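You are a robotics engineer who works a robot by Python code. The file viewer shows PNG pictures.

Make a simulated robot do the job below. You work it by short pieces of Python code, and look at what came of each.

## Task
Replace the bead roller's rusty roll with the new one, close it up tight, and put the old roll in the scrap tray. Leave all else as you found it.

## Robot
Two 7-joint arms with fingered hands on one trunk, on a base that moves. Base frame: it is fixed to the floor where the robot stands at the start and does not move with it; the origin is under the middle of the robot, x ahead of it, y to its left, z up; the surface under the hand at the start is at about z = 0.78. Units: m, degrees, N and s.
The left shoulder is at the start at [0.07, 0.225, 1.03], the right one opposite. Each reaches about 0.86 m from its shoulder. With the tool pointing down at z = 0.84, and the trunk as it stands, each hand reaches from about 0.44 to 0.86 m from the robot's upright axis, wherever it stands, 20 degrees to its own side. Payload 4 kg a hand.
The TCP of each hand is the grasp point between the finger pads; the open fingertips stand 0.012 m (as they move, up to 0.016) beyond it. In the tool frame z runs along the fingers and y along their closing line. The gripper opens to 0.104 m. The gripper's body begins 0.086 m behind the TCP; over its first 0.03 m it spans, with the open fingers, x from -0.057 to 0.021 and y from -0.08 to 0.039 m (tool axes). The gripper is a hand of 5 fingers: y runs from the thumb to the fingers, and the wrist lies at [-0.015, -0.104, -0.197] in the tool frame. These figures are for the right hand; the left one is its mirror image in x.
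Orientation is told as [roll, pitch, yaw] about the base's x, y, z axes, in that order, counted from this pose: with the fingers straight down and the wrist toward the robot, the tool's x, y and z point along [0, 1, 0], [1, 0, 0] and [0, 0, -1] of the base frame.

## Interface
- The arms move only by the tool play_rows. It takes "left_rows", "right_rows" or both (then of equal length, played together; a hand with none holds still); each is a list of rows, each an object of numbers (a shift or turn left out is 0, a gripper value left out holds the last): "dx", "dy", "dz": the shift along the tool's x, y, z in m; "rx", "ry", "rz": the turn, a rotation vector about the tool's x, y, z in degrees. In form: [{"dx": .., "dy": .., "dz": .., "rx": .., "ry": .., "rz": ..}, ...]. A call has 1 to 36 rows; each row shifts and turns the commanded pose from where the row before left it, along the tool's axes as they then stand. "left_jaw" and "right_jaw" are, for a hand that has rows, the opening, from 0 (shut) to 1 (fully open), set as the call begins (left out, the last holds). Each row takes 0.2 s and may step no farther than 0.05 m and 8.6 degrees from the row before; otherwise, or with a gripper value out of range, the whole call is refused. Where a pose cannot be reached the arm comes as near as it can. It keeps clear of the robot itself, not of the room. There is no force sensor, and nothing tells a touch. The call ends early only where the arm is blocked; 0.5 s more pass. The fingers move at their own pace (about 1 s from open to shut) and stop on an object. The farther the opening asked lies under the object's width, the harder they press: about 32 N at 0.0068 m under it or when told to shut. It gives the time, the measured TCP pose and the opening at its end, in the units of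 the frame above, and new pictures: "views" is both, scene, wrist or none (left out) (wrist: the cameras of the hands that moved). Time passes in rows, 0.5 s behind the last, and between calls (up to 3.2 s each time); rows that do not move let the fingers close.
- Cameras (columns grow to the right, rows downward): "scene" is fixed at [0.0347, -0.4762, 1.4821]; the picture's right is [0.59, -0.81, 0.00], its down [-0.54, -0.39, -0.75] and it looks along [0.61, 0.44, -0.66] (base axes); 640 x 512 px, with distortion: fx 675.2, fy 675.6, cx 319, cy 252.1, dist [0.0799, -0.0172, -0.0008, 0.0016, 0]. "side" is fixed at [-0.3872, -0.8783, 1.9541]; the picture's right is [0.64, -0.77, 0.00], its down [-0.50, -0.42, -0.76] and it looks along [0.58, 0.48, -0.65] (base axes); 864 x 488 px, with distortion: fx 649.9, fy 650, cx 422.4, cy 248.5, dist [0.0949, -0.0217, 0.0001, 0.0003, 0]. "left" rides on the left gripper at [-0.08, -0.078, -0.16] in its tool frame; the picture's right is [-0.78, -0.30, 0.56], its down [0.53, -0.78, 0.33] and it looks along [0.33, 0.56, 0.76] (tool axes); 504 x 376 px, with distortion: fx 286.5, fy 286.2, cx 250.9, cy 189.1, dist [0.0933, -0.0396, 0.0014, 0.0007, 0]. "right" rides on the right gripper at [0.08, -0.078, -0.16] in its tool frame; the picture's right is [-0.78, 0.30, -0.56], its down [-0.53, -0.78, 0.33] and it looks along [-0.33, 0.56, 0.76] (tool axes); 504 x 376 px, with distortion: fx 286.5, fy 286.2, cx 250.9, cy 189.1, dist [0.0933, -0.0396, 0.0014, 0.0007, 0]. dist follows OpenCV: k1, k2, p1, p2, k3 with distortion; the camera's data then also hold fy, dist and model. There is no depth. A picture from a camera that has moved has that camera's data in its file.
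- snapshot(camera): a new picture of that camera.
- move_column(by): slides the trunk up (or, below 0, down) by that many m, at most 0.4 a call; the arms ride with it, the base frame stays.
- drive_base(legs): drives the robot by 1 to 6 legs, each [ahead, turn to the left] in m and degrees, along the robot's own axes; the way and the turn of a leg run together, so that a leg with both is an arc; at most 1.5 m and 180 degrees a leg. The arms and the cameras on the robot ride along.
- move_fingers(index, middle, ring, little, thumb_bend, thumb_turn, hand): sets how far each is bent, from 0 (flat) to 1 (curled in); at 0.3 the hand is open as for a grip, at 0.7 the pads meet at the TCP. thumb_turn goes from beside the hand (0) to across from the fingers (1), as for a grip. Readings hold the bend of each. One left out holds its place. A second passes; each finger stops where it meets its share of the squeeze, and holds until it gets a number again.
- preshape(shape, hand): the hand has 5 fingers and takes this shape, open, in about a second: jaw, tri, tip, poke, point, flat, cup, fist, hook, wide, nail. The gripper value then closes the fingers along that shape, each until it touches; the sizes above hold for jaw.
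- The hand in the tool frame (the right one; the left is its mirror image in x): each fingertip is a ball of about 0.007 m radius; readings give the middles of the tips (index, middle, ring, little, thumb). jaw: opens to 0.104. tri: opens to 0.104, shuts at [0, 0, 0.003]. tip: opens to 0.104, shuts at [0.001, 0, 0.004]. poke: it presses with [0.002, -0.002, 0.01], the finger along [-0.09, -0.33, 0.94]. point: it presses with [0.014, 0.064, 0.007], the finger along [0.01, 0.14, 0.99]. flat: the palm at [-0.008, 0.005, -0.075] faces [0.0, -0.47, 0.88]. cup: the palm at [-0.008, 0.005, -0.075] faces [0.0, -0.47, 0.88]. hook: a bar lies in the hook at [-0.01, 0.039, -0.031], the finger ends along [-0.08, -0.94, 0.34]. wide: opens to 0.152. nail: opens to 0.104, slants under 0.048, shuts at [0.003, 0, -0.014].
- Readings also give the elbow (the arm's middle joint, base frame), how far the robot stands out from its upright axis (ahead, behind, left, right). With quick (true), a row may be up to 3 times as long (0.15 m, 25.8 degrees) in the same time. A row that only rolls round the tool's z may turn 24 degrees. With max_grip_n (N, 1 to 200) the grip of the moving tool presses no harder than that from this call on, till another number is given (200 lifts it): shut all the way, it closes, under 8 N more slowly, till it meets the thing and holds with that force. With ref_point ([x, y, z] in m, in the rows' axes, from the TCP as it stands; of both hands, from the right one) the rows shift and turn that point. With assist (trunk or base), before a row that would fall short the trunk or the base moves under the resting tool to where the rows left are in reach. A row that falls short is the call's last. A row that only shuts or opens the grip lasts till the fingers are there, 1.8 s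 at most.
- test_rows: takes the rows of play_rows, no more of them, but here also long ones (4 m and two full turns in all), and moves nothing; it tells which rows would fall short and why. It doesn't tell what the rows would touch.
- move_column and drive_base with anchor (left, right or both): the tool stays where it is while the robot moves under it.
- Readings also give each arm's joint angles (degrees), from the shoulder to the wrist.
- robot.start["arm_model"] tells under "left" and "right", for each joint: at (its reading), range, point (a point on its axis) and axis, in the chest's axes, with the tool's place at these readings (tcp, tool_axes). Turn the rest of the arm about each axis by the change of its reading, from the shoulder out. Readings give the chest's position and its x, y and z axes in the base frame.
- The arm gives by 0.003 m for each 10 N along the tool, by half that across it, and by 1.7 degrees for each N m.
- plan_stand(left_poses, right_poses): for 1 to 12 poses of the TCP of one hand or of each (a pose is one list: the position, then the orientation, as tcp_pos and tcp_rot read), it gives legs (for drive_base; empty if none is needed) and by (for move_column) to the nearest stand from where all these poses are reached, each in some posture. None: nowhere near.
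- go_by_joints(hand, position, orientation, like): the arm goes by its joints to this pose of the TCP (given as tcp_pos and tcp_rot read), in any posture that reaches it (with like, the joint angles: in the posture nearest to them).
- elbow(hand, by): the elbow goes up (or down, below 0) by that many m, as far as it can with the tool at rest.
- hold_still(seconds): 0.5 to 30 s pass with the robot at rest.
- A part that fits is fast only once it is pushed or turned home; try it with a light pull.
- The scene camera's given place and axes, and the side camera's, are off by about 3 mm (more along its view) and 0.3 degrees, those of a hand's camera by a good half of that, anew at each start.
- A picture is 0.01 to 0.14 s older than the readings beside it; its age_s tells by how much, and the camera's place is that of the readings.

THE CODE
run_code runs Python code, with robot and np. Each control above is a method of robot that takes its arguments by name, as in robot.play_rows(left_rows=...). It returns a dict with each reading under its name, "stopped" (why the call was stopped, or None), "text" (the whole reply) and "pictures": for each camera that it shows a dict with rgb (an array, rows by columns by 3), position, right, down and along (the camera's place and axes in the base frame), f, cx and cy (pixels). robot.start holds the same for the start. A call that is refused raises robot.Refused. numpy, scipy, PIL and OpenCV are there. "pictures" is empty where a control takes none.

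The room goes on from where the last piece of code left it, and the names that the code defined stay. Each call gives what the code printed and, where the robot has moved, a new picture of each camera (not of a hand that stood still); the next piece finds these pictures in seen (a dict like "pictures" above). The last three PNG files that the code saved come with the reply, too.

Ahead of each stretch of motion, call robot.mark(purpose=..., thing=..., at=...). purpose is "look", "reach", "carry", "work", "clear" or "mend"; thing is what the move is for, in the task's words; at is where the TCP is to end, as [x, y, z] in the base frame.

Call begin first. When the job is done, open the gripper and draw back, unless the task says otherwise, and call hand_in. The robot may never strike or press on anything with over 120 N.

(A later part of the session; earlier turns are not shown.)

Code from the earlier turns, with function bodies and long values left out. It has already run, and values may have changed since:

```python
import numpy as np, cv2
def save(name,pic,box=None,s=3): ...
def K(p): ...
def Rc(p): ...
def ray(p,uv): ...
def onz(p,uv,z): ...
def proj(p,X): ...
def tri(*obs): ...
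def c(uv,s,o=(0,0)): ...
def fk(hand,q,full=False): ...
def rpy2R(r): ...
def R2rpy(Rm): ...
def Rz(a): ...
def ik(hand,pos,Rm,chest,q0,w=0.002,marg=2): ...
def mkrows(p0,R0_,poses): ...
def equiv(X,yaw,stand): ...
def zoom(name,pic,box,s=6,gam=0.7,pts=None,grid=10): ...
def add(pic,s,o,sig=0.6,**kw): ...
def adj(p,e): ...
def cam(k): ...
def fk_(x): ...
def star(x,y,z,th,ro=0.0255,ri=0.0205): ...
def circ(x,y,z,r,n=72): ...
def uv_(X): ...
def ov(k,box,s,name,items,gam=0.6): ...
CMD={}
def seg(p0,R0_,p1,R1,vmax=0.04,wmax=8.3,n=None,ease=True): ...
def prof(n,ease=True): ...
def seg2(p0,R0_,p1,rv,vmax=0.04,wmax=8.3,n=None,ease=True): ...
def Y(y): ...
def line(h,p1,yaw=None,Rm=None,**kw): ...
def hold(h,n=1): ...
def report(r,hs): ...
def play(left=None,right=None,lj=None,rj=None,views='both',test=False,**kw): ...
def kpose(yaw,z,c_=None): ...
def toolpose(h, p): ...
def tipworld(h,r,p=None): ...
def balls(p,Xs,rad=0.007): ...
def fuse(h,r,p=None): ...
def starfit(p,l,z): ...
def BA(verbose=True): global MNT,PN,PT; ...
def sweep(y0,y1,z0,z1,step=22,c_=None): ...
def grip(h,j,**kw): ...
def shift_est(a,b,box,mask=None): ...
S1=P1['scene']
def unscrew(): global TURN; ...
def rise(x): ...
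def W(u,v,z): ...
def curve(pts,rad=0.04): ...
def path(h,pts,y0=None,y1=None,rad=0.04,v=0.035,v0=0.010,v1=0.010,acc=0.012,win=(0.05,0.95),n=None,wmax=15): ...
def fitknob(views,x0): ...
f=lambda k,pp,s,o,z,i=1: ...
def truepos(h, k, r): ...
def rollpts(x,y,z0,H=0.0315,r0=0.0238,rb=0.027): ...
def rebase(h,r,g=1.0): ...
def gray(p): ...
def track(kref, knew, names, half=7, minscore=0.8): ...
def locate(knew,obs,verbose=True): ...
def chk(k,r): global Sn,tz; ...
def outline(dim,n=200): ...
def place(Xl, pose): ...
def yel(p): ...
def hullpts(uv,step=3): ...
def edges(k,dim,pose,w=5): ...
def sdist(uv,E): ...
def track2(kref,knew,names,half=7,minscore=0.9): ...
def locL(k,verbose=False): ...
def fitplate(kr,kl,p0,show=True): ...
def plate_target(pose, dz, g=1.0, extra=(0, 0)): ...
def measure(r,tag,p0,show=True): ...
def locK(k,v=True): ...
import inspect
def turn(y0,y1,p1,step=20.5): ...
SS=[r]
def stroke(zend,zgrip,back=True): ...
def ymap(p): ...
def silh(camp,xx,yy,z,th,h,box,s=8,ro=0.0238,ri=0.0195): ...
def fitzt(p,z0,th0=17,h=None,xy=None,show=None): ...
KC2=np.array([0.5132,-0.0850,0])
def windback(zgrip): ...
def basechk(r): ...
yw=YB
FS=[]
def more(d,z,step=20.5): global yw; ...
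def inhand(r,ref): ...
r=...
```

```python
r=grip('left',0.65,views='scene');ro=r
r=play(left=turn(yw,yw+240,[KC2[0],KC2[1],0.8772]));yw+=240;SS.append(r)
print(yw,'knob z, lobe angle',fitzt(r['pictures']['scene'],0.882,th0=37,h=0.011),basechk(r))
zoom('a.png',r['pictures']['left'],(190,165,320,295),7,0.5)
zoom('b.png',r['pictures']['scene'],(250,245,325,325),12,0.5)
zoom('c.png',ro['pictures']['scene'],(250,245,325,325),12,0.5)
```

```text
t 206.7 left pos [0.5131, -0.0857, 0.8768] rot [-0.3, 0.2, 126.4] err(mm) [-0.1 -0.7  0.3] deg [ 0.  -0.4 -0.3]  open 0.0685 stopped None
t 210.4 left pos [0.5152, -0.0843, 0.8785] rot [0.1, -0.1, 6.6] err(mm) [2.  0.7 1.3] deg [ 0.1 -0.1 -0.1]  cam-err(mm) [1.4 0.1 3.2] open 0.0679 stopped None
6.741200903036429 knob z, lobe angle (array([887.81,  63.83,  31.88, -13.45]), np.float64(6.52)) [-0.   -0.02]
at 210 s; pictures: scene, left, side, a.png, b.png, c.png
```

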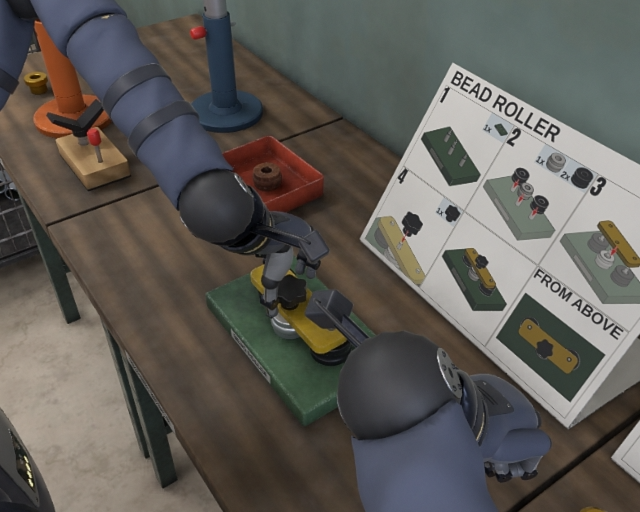

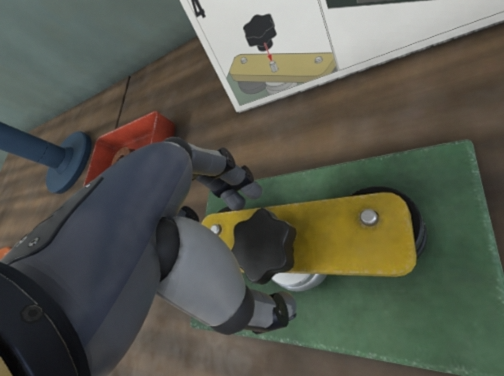

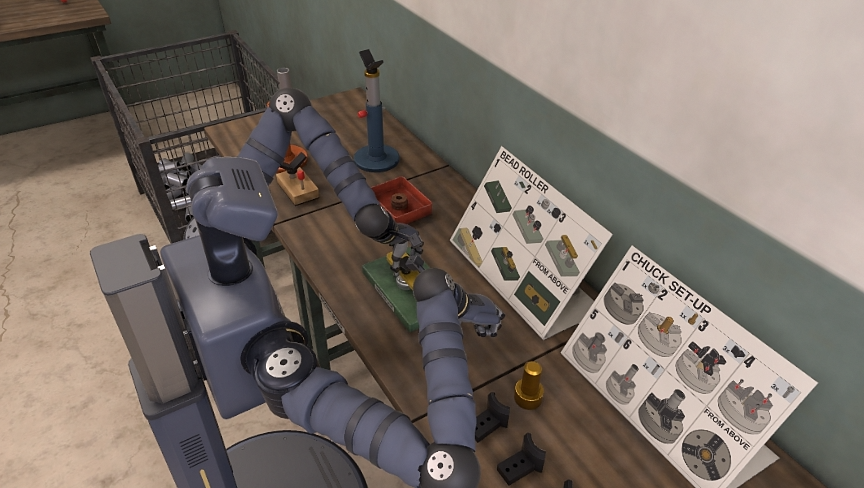

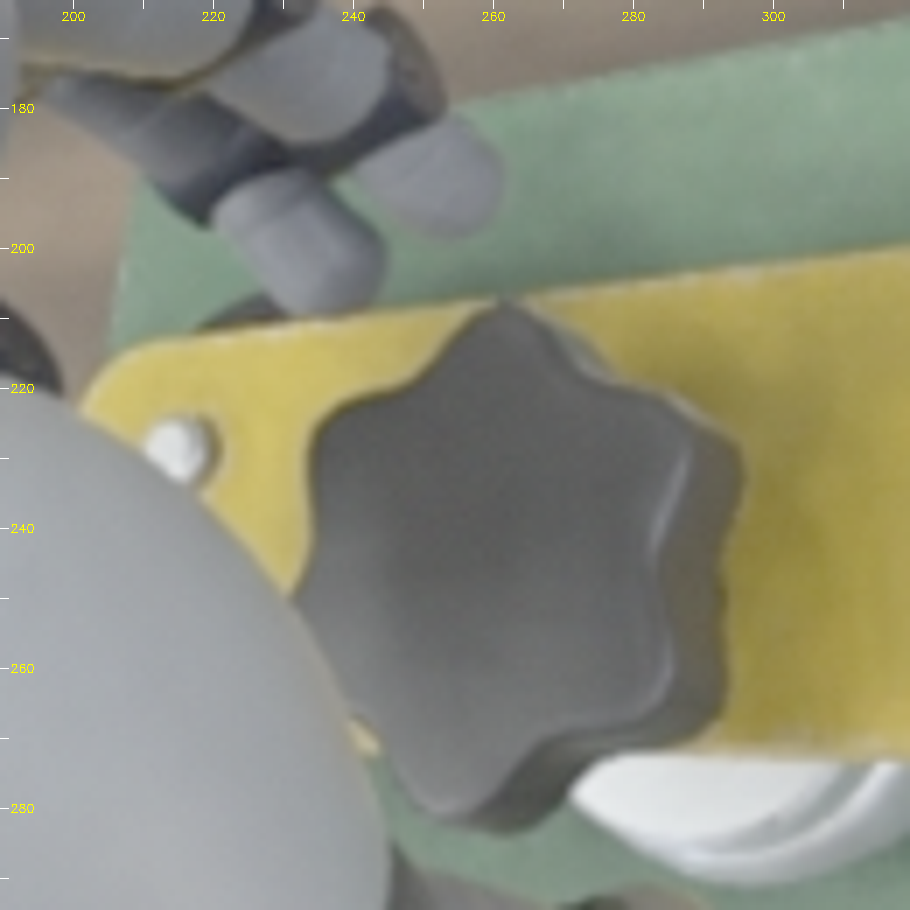

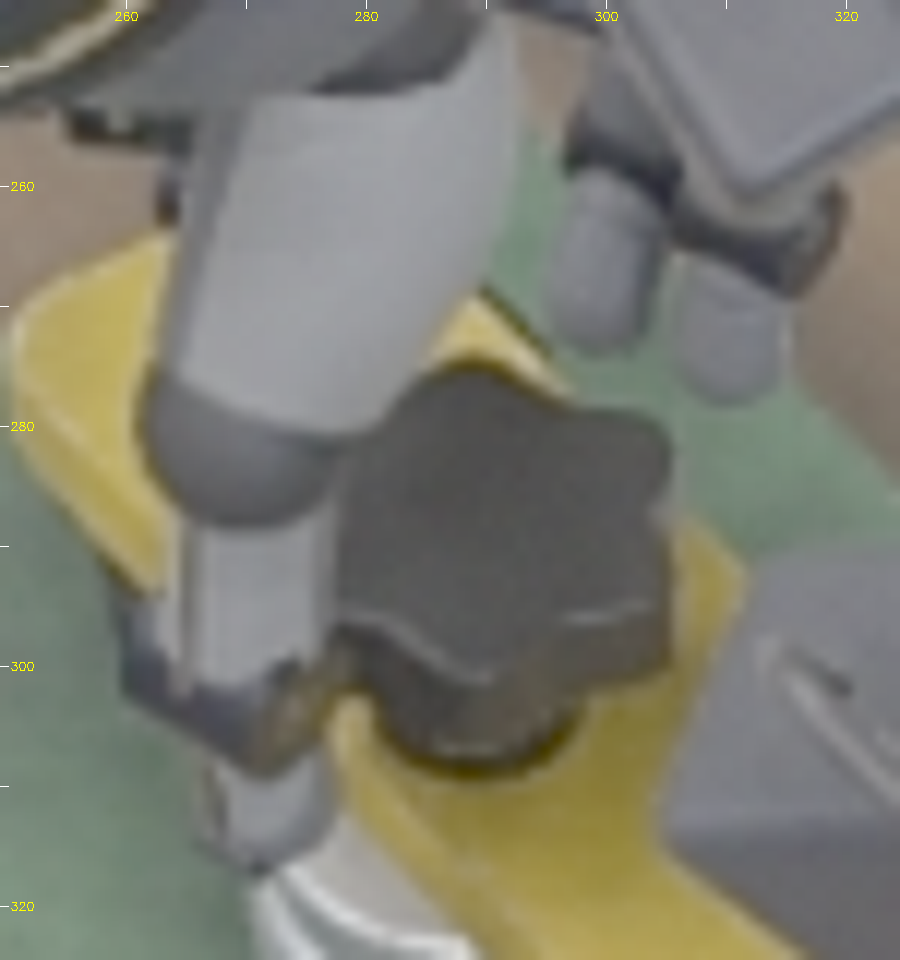

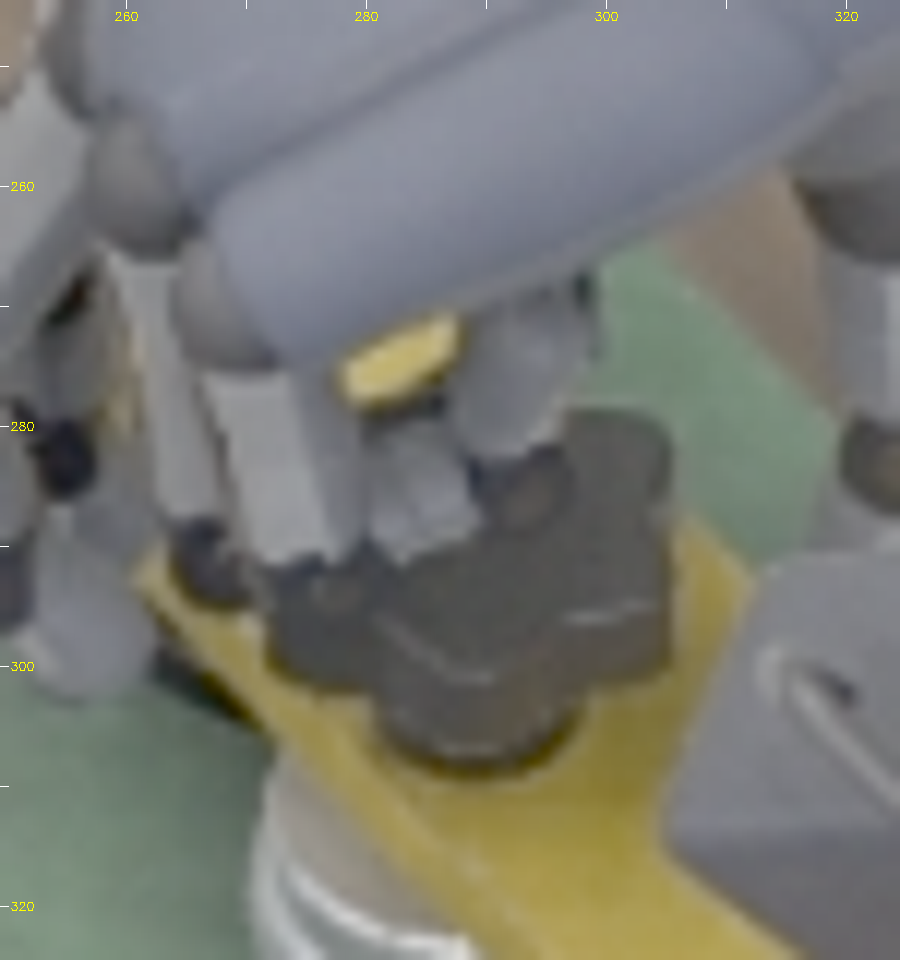

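```python
r=play(left=hold('left',2),lj=0.0);FS=[r];y_0=yw
print([r['left_fingertips'][i] for i in(0,1,4)])
for d in (30,30,30,30,30,30):
    r,lag=more(d,0.8765)
    ih=inhand(r,FS[-2]);print('total',y_0-yw,'in hand',ih)
    if lag>0.25 or np.abs(basechk(r)).max()>0.6 or r['stopped'] or max(abs(ih[0][1]),abs(ih[1][1]))>2.5: break
zoom('a.png',FS[0]['pictures']['left'],(190,165,320,295),7,0.5)
zoom('b.png',r['pictures']['left'],(190,165,320,295),7,0.5)
```

```text
t 212.3 left pos [0.5152, -0.0844, 0.8781] rot [0.2, 0.0, 6.5] err(mm) [2.  0.6 0.9] deg [ 0.2  0.  -0.2]  cam-err(mm) [1.2 0.3 2.7] open 0.0349 stopped None
[[-0.0087, 0.0255, 0.004], [0.0088, 0.025, 0.0043], [-0.0001, -0.0285, 0.0034]]
t 213.2 left pos [0.5157, -0.0835, 0.8791] rot [0.0, -0.4, -23.2] err(mm) [2.5 1.5 2.6] deg [-0.2 -0.4  0.1]  cam-err(mm) [ 1.6 -0.   3.7] open 0.0329 stopped None
turned 70.0 lag 0.06 base [-0.01  0.03] [[-0.007, 0.0259, 0.0042], [0.0101, 0.0241, 0.0043], [-0.0049, -0.0278, 0.0038]]
total 30.0 in hand (array([ 0.7, -4.6]), array([ 4.5, -5. ]))
at 213 s; pictures: scene, left, side, a.png, b.png
```

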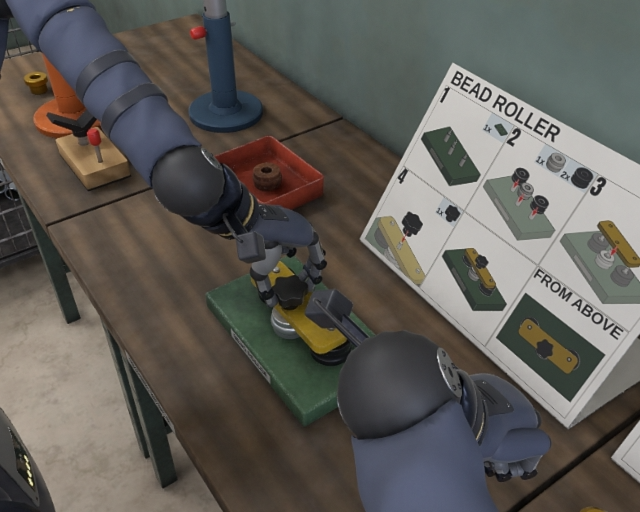

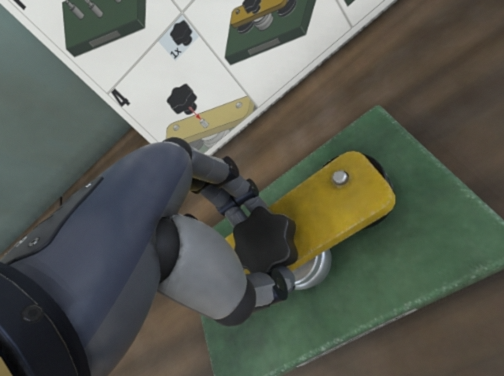

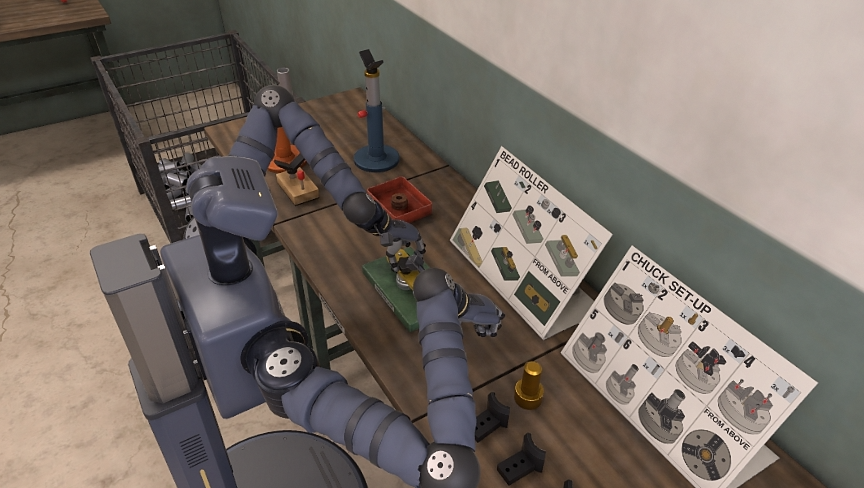

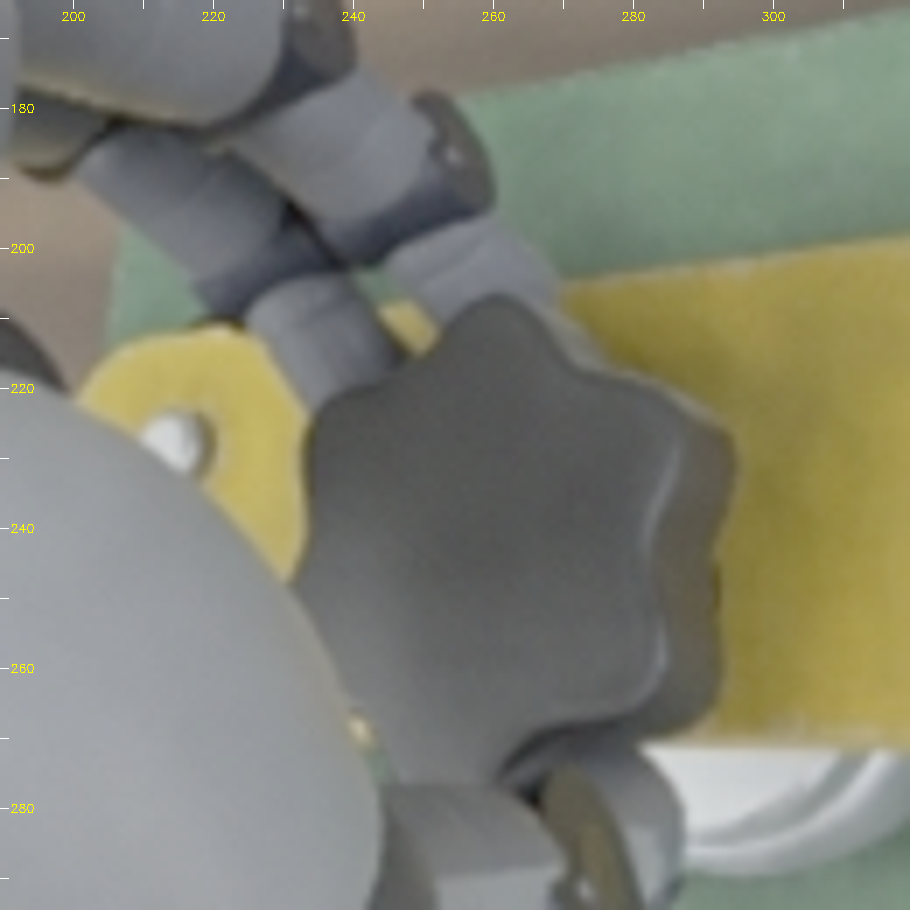

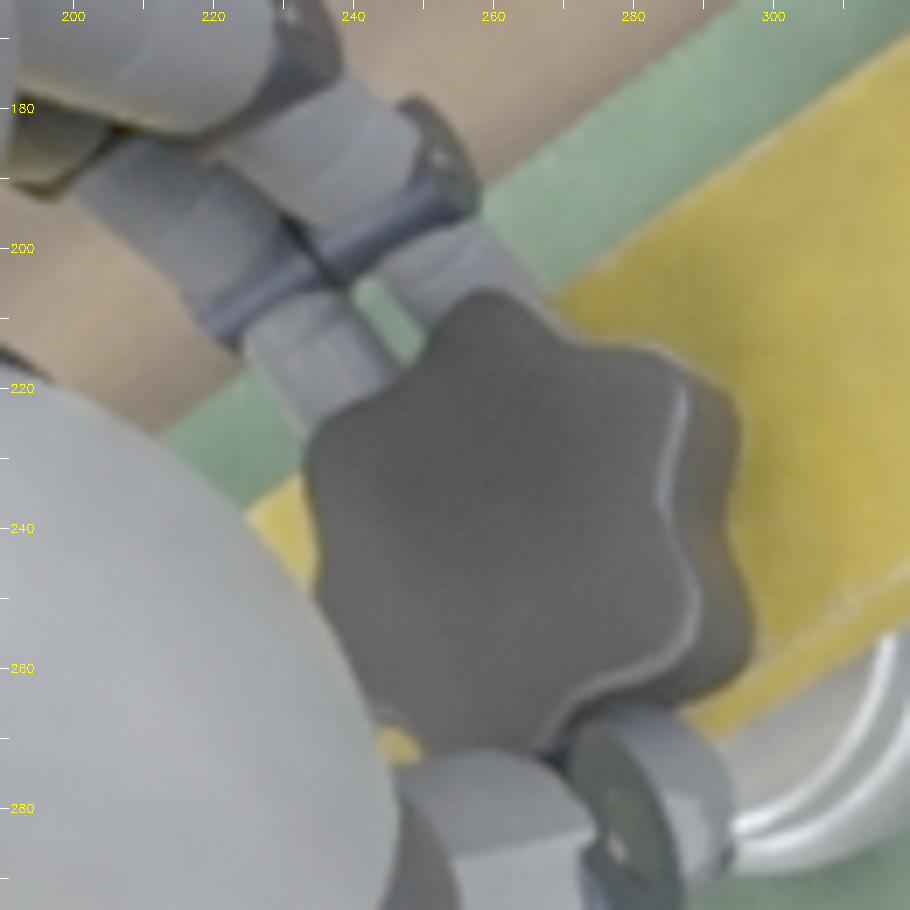

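```python
zoom('a.png',r['pictures']['scene'],(250,245,325,325),12,0.5)
r,lag=more(14,0.8765,step=8)
print('in hand',inhand(r,FS[-2]))
zoom('b.png',r['pictures']['scene'],(250,245,325,325),12,0.5)
zoom('c.png',r['pictures']['left'],(190,165,320,295),7,0.5)
```

```text
t 214.0 left pos [0.5156, -0.0856, 0.8796] rot [0.2, 0.0, -36.9] err(mm) [ 2.4 -0.6  3.1] deg [ 0.2 -0.1  0.4]  cam-err(mm) [ 2.6 -2.1  4.2] open 0.0328 stopped None
turned 84.0 lag 0.36 base [0.01 0.09] [[-0.007, 0.0259, 0.0042], [0.0101, 0.0241, 0.0043], [-0.0039, -0.029, 0.0028]]
in hand (array([-0.9,  0.6]), array([-1.1,  0.7]))
at 214 s; pictures: scene, left, side, a.png, b.png, c.png
```

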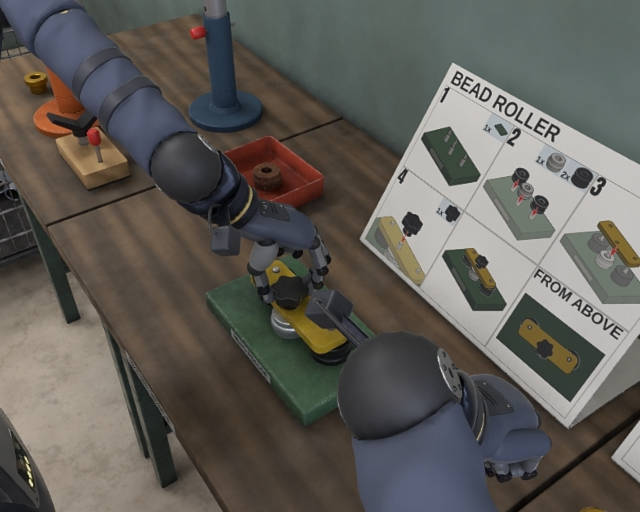

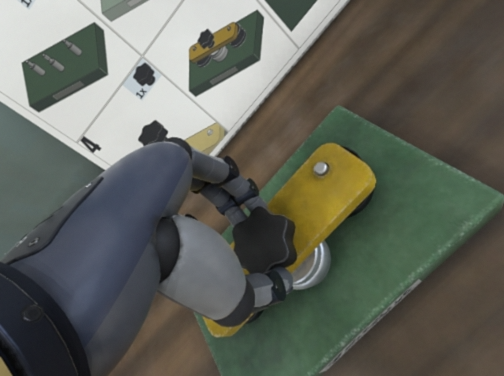

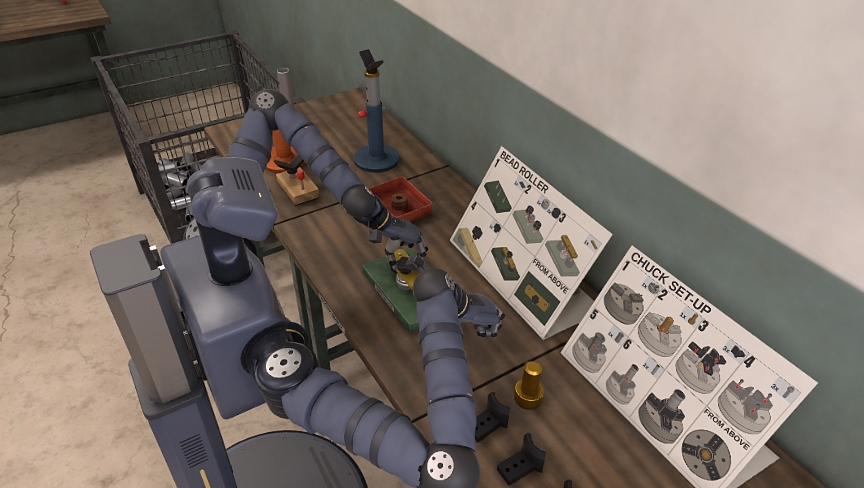

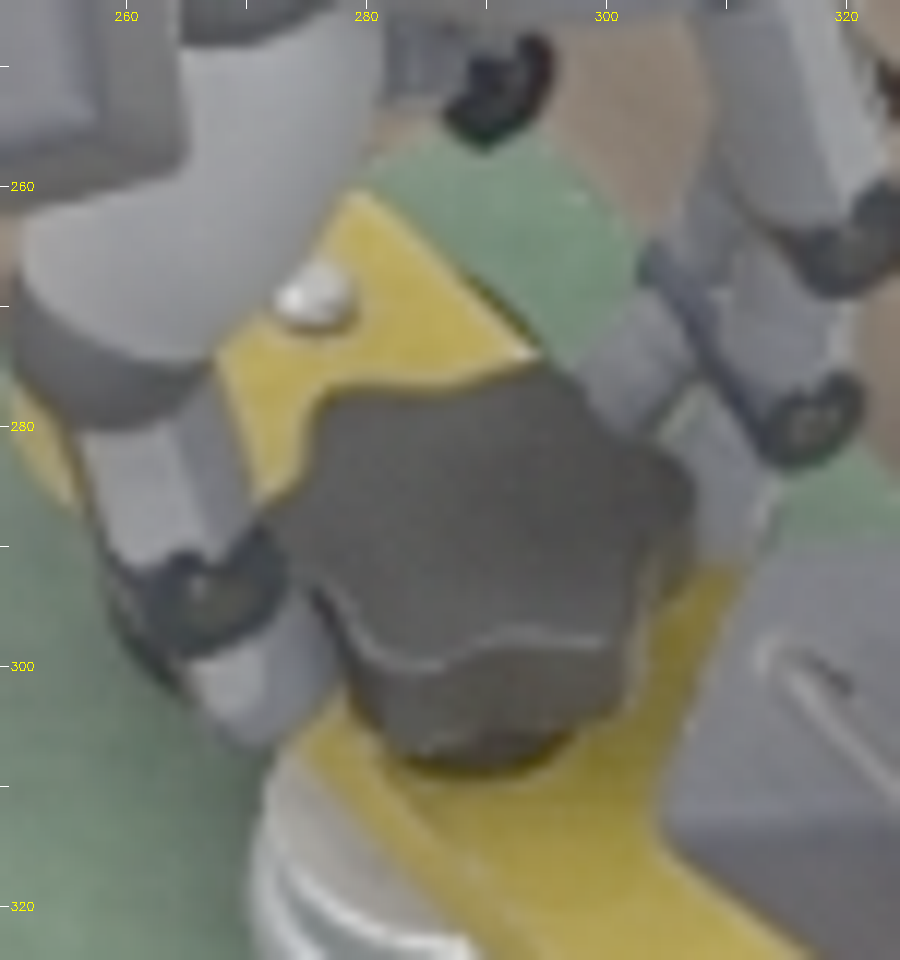

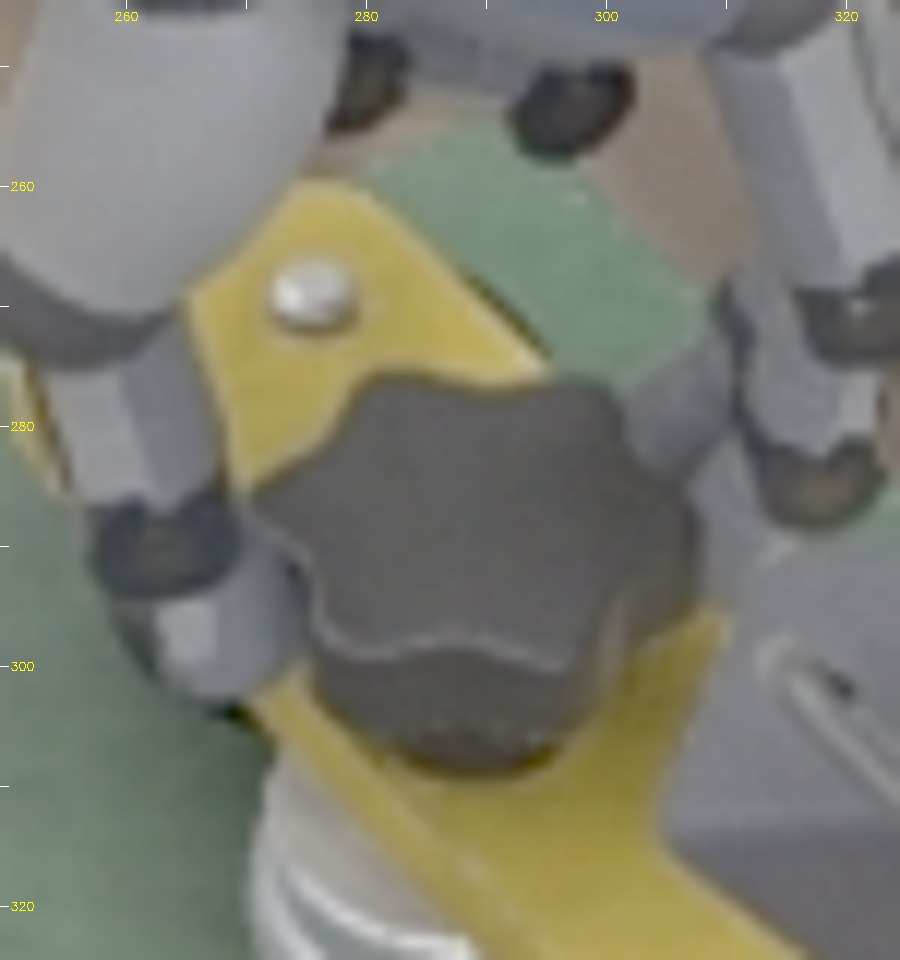

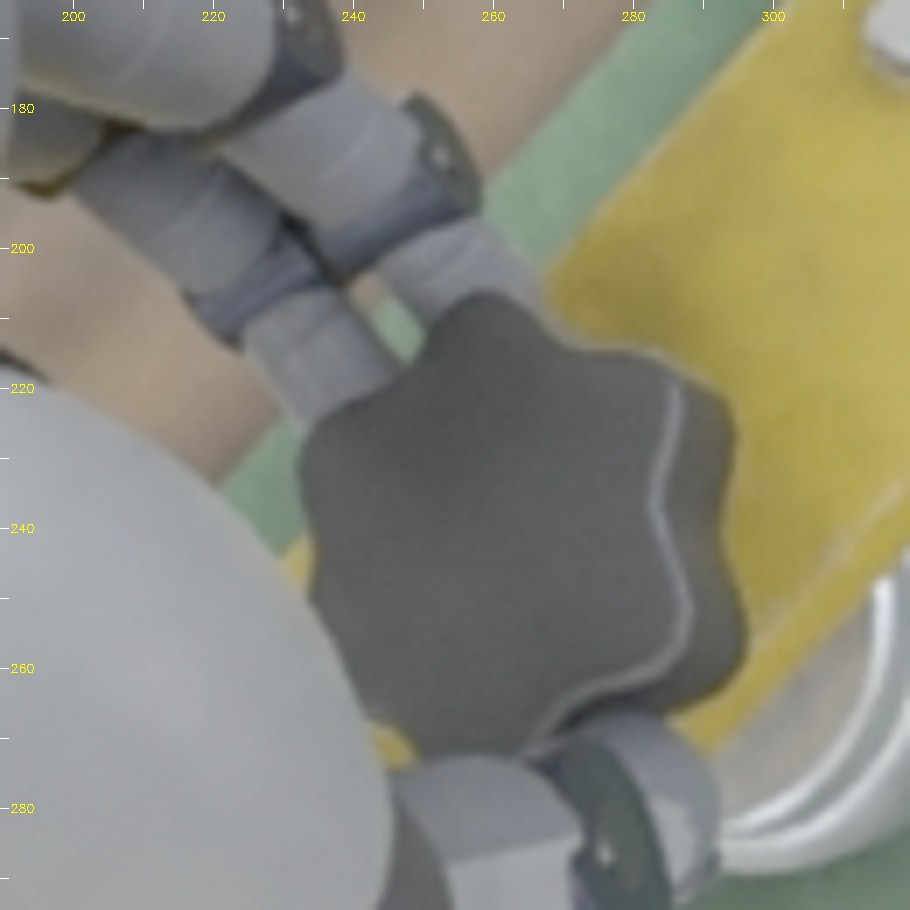

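```python
for d in (16,16,16,16,16,16):
    r,lag=more(d,0.8770,step=8.5)
    ih=inhand(r,FS[-2]);print('total',y_0-yw,'in hand',ih)
    if lag>0.8 or np.abs(basechk(r)).max()>0.6 or r['stopped'] or max(abs(ih[0][1]),abs(ih[1][1]))>2.2: break
zoom('b.png',r['pictures']['scene'],(250,245,325,325),12,0.5)
zoom('c.png',r['pictures']['left'],(190,165,320,295),7,0.5)
```

```text
t 214.9 left pos [0.5167, -0.0859, 0.879] rot [0.2, -0.1, -52.7] err(mm) [ 3.5 -0.9  2. ] deg [ 0.  -0.2  0.6]  cam-err(mm) [ 2.7 -2.6  3.2] open 0.0328 stopped None
turned 100.0 lag 0.56 base [-0.04  0.09] [[-0.007, 0.0259, 0.0042], [0.0098, 0.0228, 0.0043], [-0.0036, -0.028, 0.0027]]
total 60.0 in hand (array([-0.8,  0.8]), array([-0.8,  1.1]))
t 215.7 left pos [0.5164, -0.0862, 0.8791] rot [0.2, -0.3, -68.5] err(mm) [ 3.2 -1.2  2.1] deg [-0.2 -0.3  0.8]  cam-err(mm) [ 0.5 -3.6  2.9] open 0.0327 stopped None
turned 116.0 lag 0.76 base [-0.03  0.1 ] [[-0.0074, 0.0257, 0.0042], [0.01, 0.0244, 0.005], [-0.0036, -0.028, 0.0027]]
total 76.0 in hand (array([-0.5, -0.3]), array([-0.3, -0.4]))
t 216.5 left pos [0.5162, -0.0861, 0.8783] rot [0.0, -0.3, -84.0] err(mm) [ 3.  -1.1  1.3] deg [-0.3 -0.   1.3]  cam-err(mm) [ 1.6 -4.3  3.1] open 0.0328 stopped None
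turned 132.0 lag 1.26 base [-0.02  0.11] [[-0.0074, 0.0257, 0.0042], [0.01, 0.0224, 0.004], [-0.0036, -0.028, 0.0027]]
total 92.0 in hand (array([-0.4, -0.6]), array([ 0.2, -0.8]))
at 216 s; pictures: scene, left, side, b.png, c.png
```

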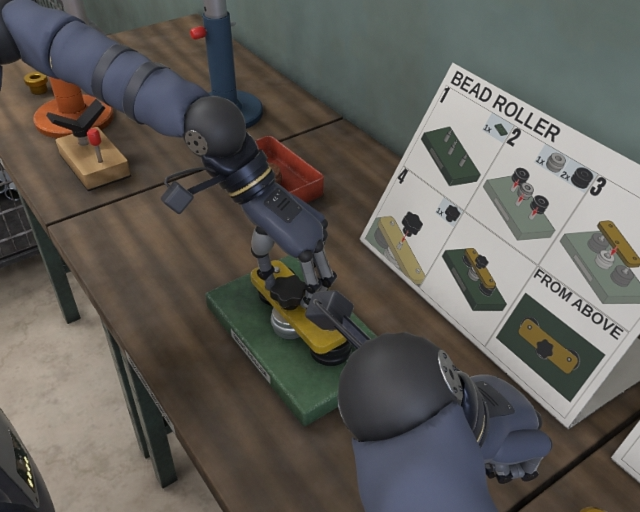

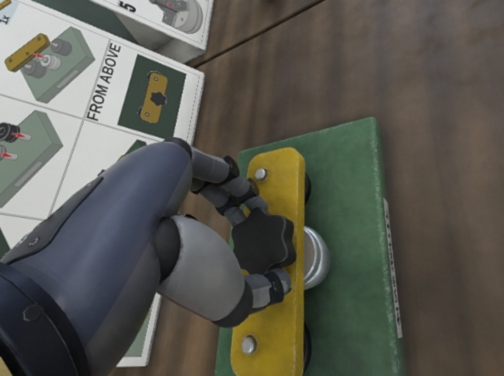

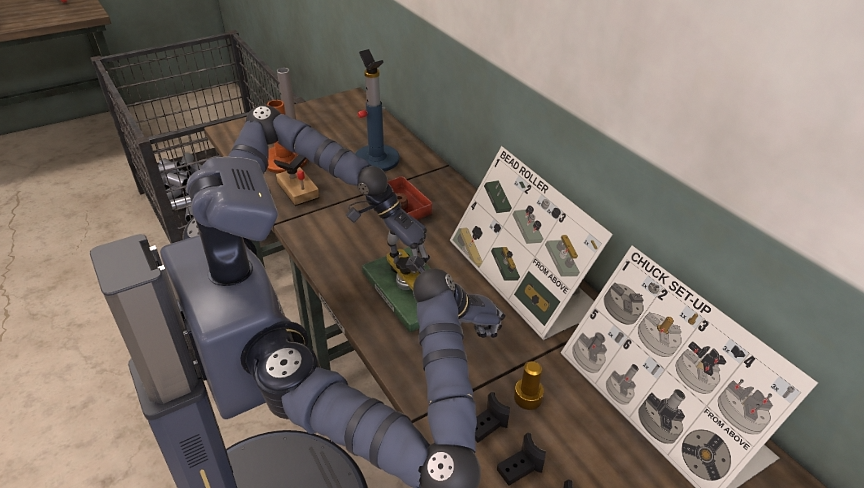

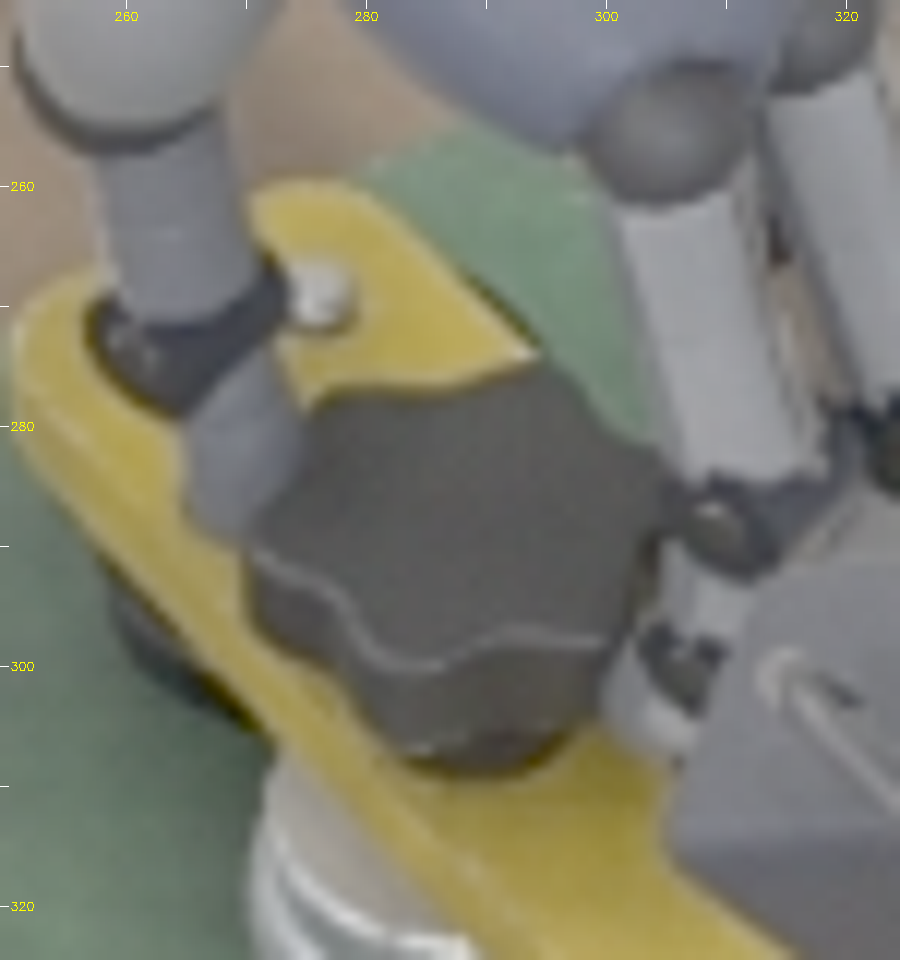

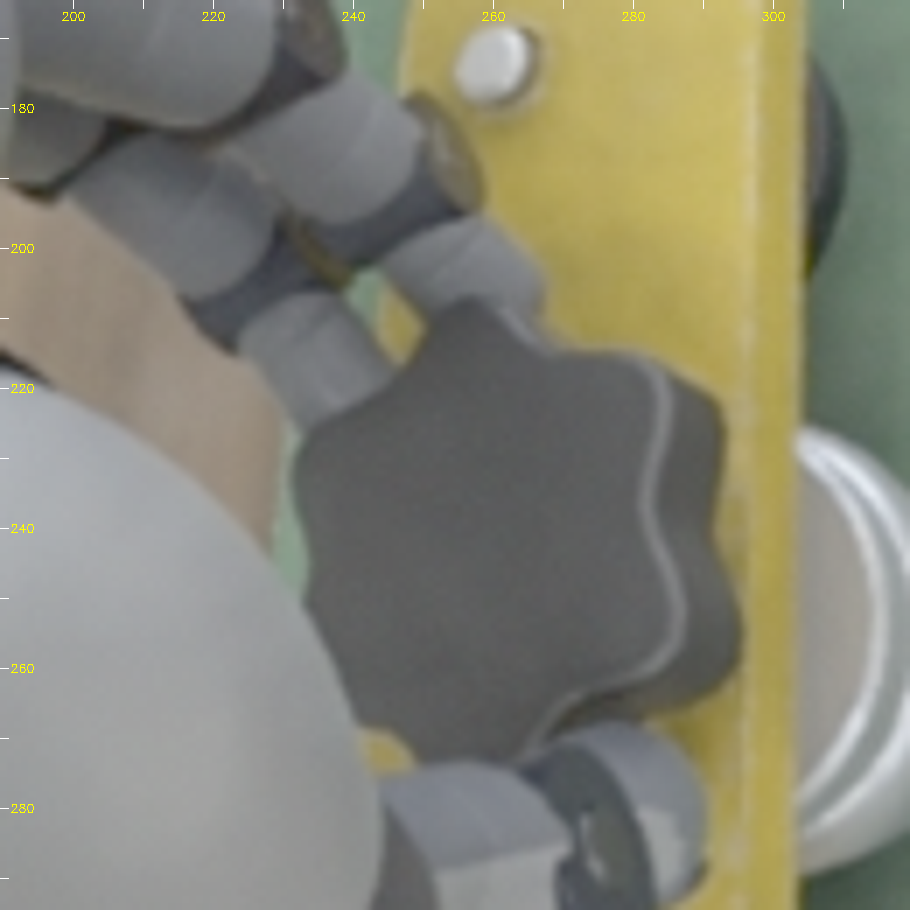

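```python
r,lag=more(14,0.8770,step=7.5)
print('total',y_0-yw,'in hand',inhand(r,FS[-2]))
zoom('b.png',r['pictures']['scene'],(250,245,325,325),12,0.5)
zoom('c.png',r['pictures']['left'],(190,165,320,295),7,0.5)
```

```text
t 217.2 left pos [0.5161, -0.0862, 0.8783] rot [0.0, -0.2, -97.9] err(mm) [ 2.9 -1.2  1.3] deg [-0.2  0.   1.4]  cam-err(mm) [ 2.  -2.1  3.3] open 0.0328 stopped None
turned 146.0 lag 1.36 base [-0.01  0.1 ] [[-0.0066, 0.027, 0.0042], [0.0108, 0.0228, 0.0041], [-0.0036, -0.0272, 0.0031]]
total 106.0 in hand (array([-0.5, -0.9]), array([ 0.5, -1.5]))
at 217 s; pictures: scene, left, side, b.png, c.png
```

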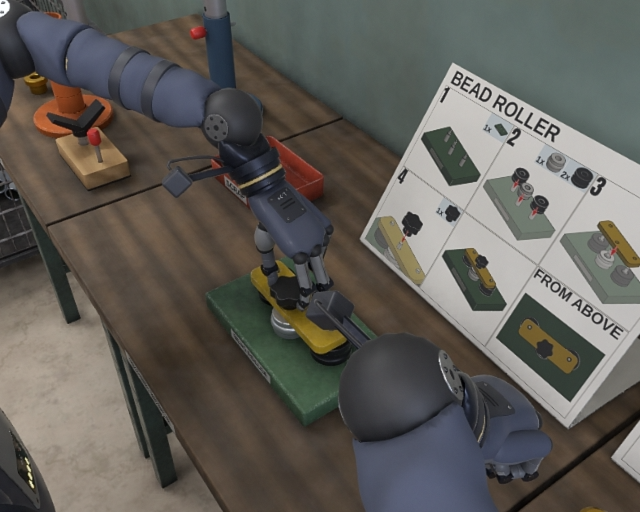

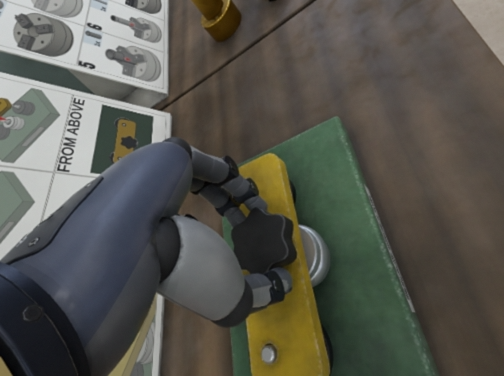

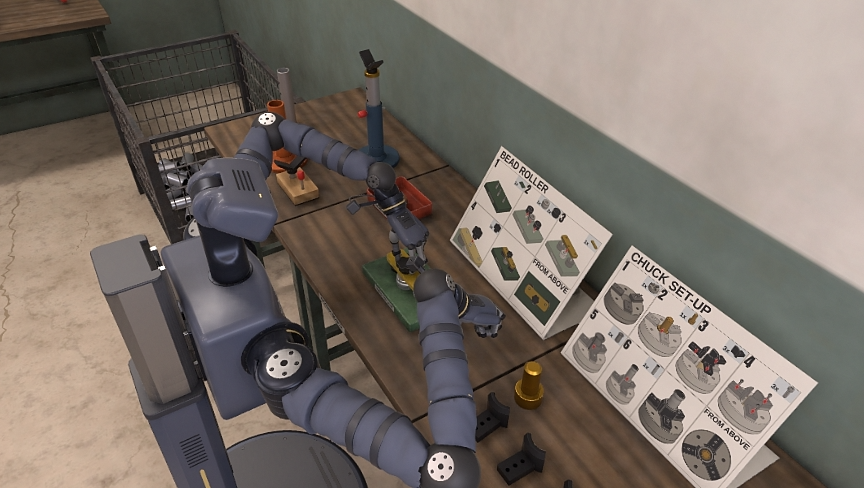

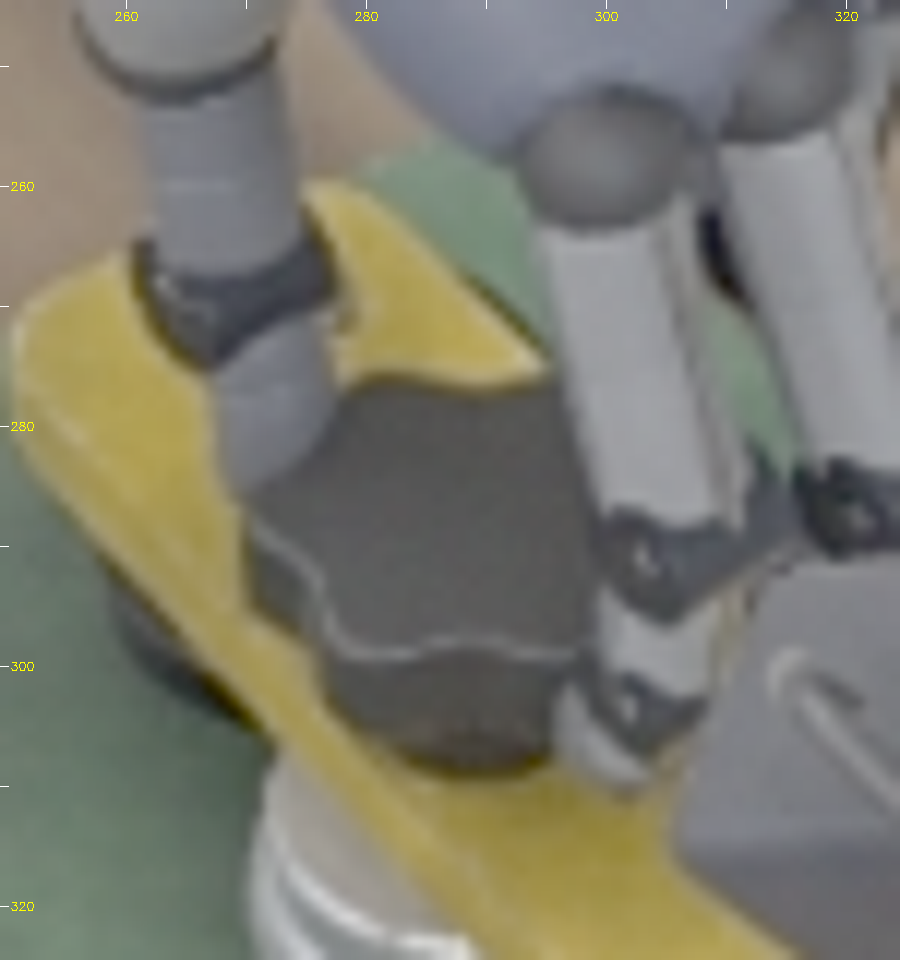

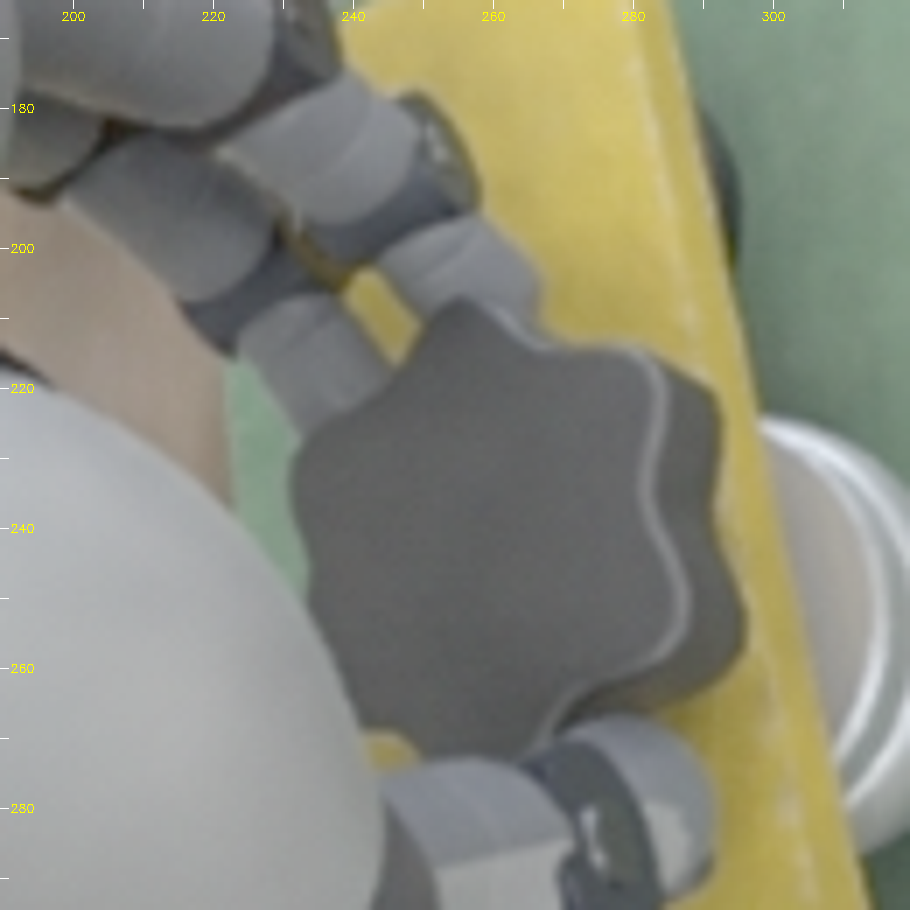

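```python
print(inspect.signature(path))
end=[0.44,0.03,0.97]
robot.mark(purpose='clear',thing='knob',at=end)
r=grip('left',0.65,views='none')
p0=CMD['left'][0].copy()
n=10;ts=prof(n)
B=lambda t:(1-t)**2*p0+2*t*(1-t)*np.array([p0[0],p0[1],0.975])+t*t*np.array(end)
poses=[(B(t),Y(yw+50*np.clip((t-0.15)/0.85,0,1))) for t in ts]
play(left=poses,test=True)
rf=play(left=poses)
zoom('a.png',rf['pictures']['scene'],(190,120,400,430),3,0.6)
zoom('b.png',S1,(190,120,400,430),3,0.6)
```

```text
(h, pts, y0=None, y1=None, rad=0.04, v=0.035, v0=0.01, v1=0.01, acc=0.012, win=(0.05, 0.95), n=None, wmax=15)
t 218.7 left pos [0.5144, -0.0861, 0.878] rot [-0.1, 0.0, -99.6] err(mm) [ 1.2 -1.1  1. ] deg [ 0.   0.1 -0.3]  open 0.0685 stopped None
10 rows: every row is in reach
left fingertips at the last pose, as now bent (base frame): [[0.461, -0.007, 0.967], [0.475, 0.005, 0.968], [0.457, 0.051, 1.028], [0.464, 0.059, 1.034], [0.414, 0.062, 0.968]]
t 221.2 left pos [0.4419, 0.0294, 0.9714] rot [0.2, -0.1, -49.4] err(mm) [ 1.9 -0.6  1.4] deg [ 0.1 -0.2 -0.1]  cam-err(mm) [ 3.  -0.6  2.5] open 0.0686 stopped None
at 221 s; pictures: scene, left, side, a.png, b.png
```

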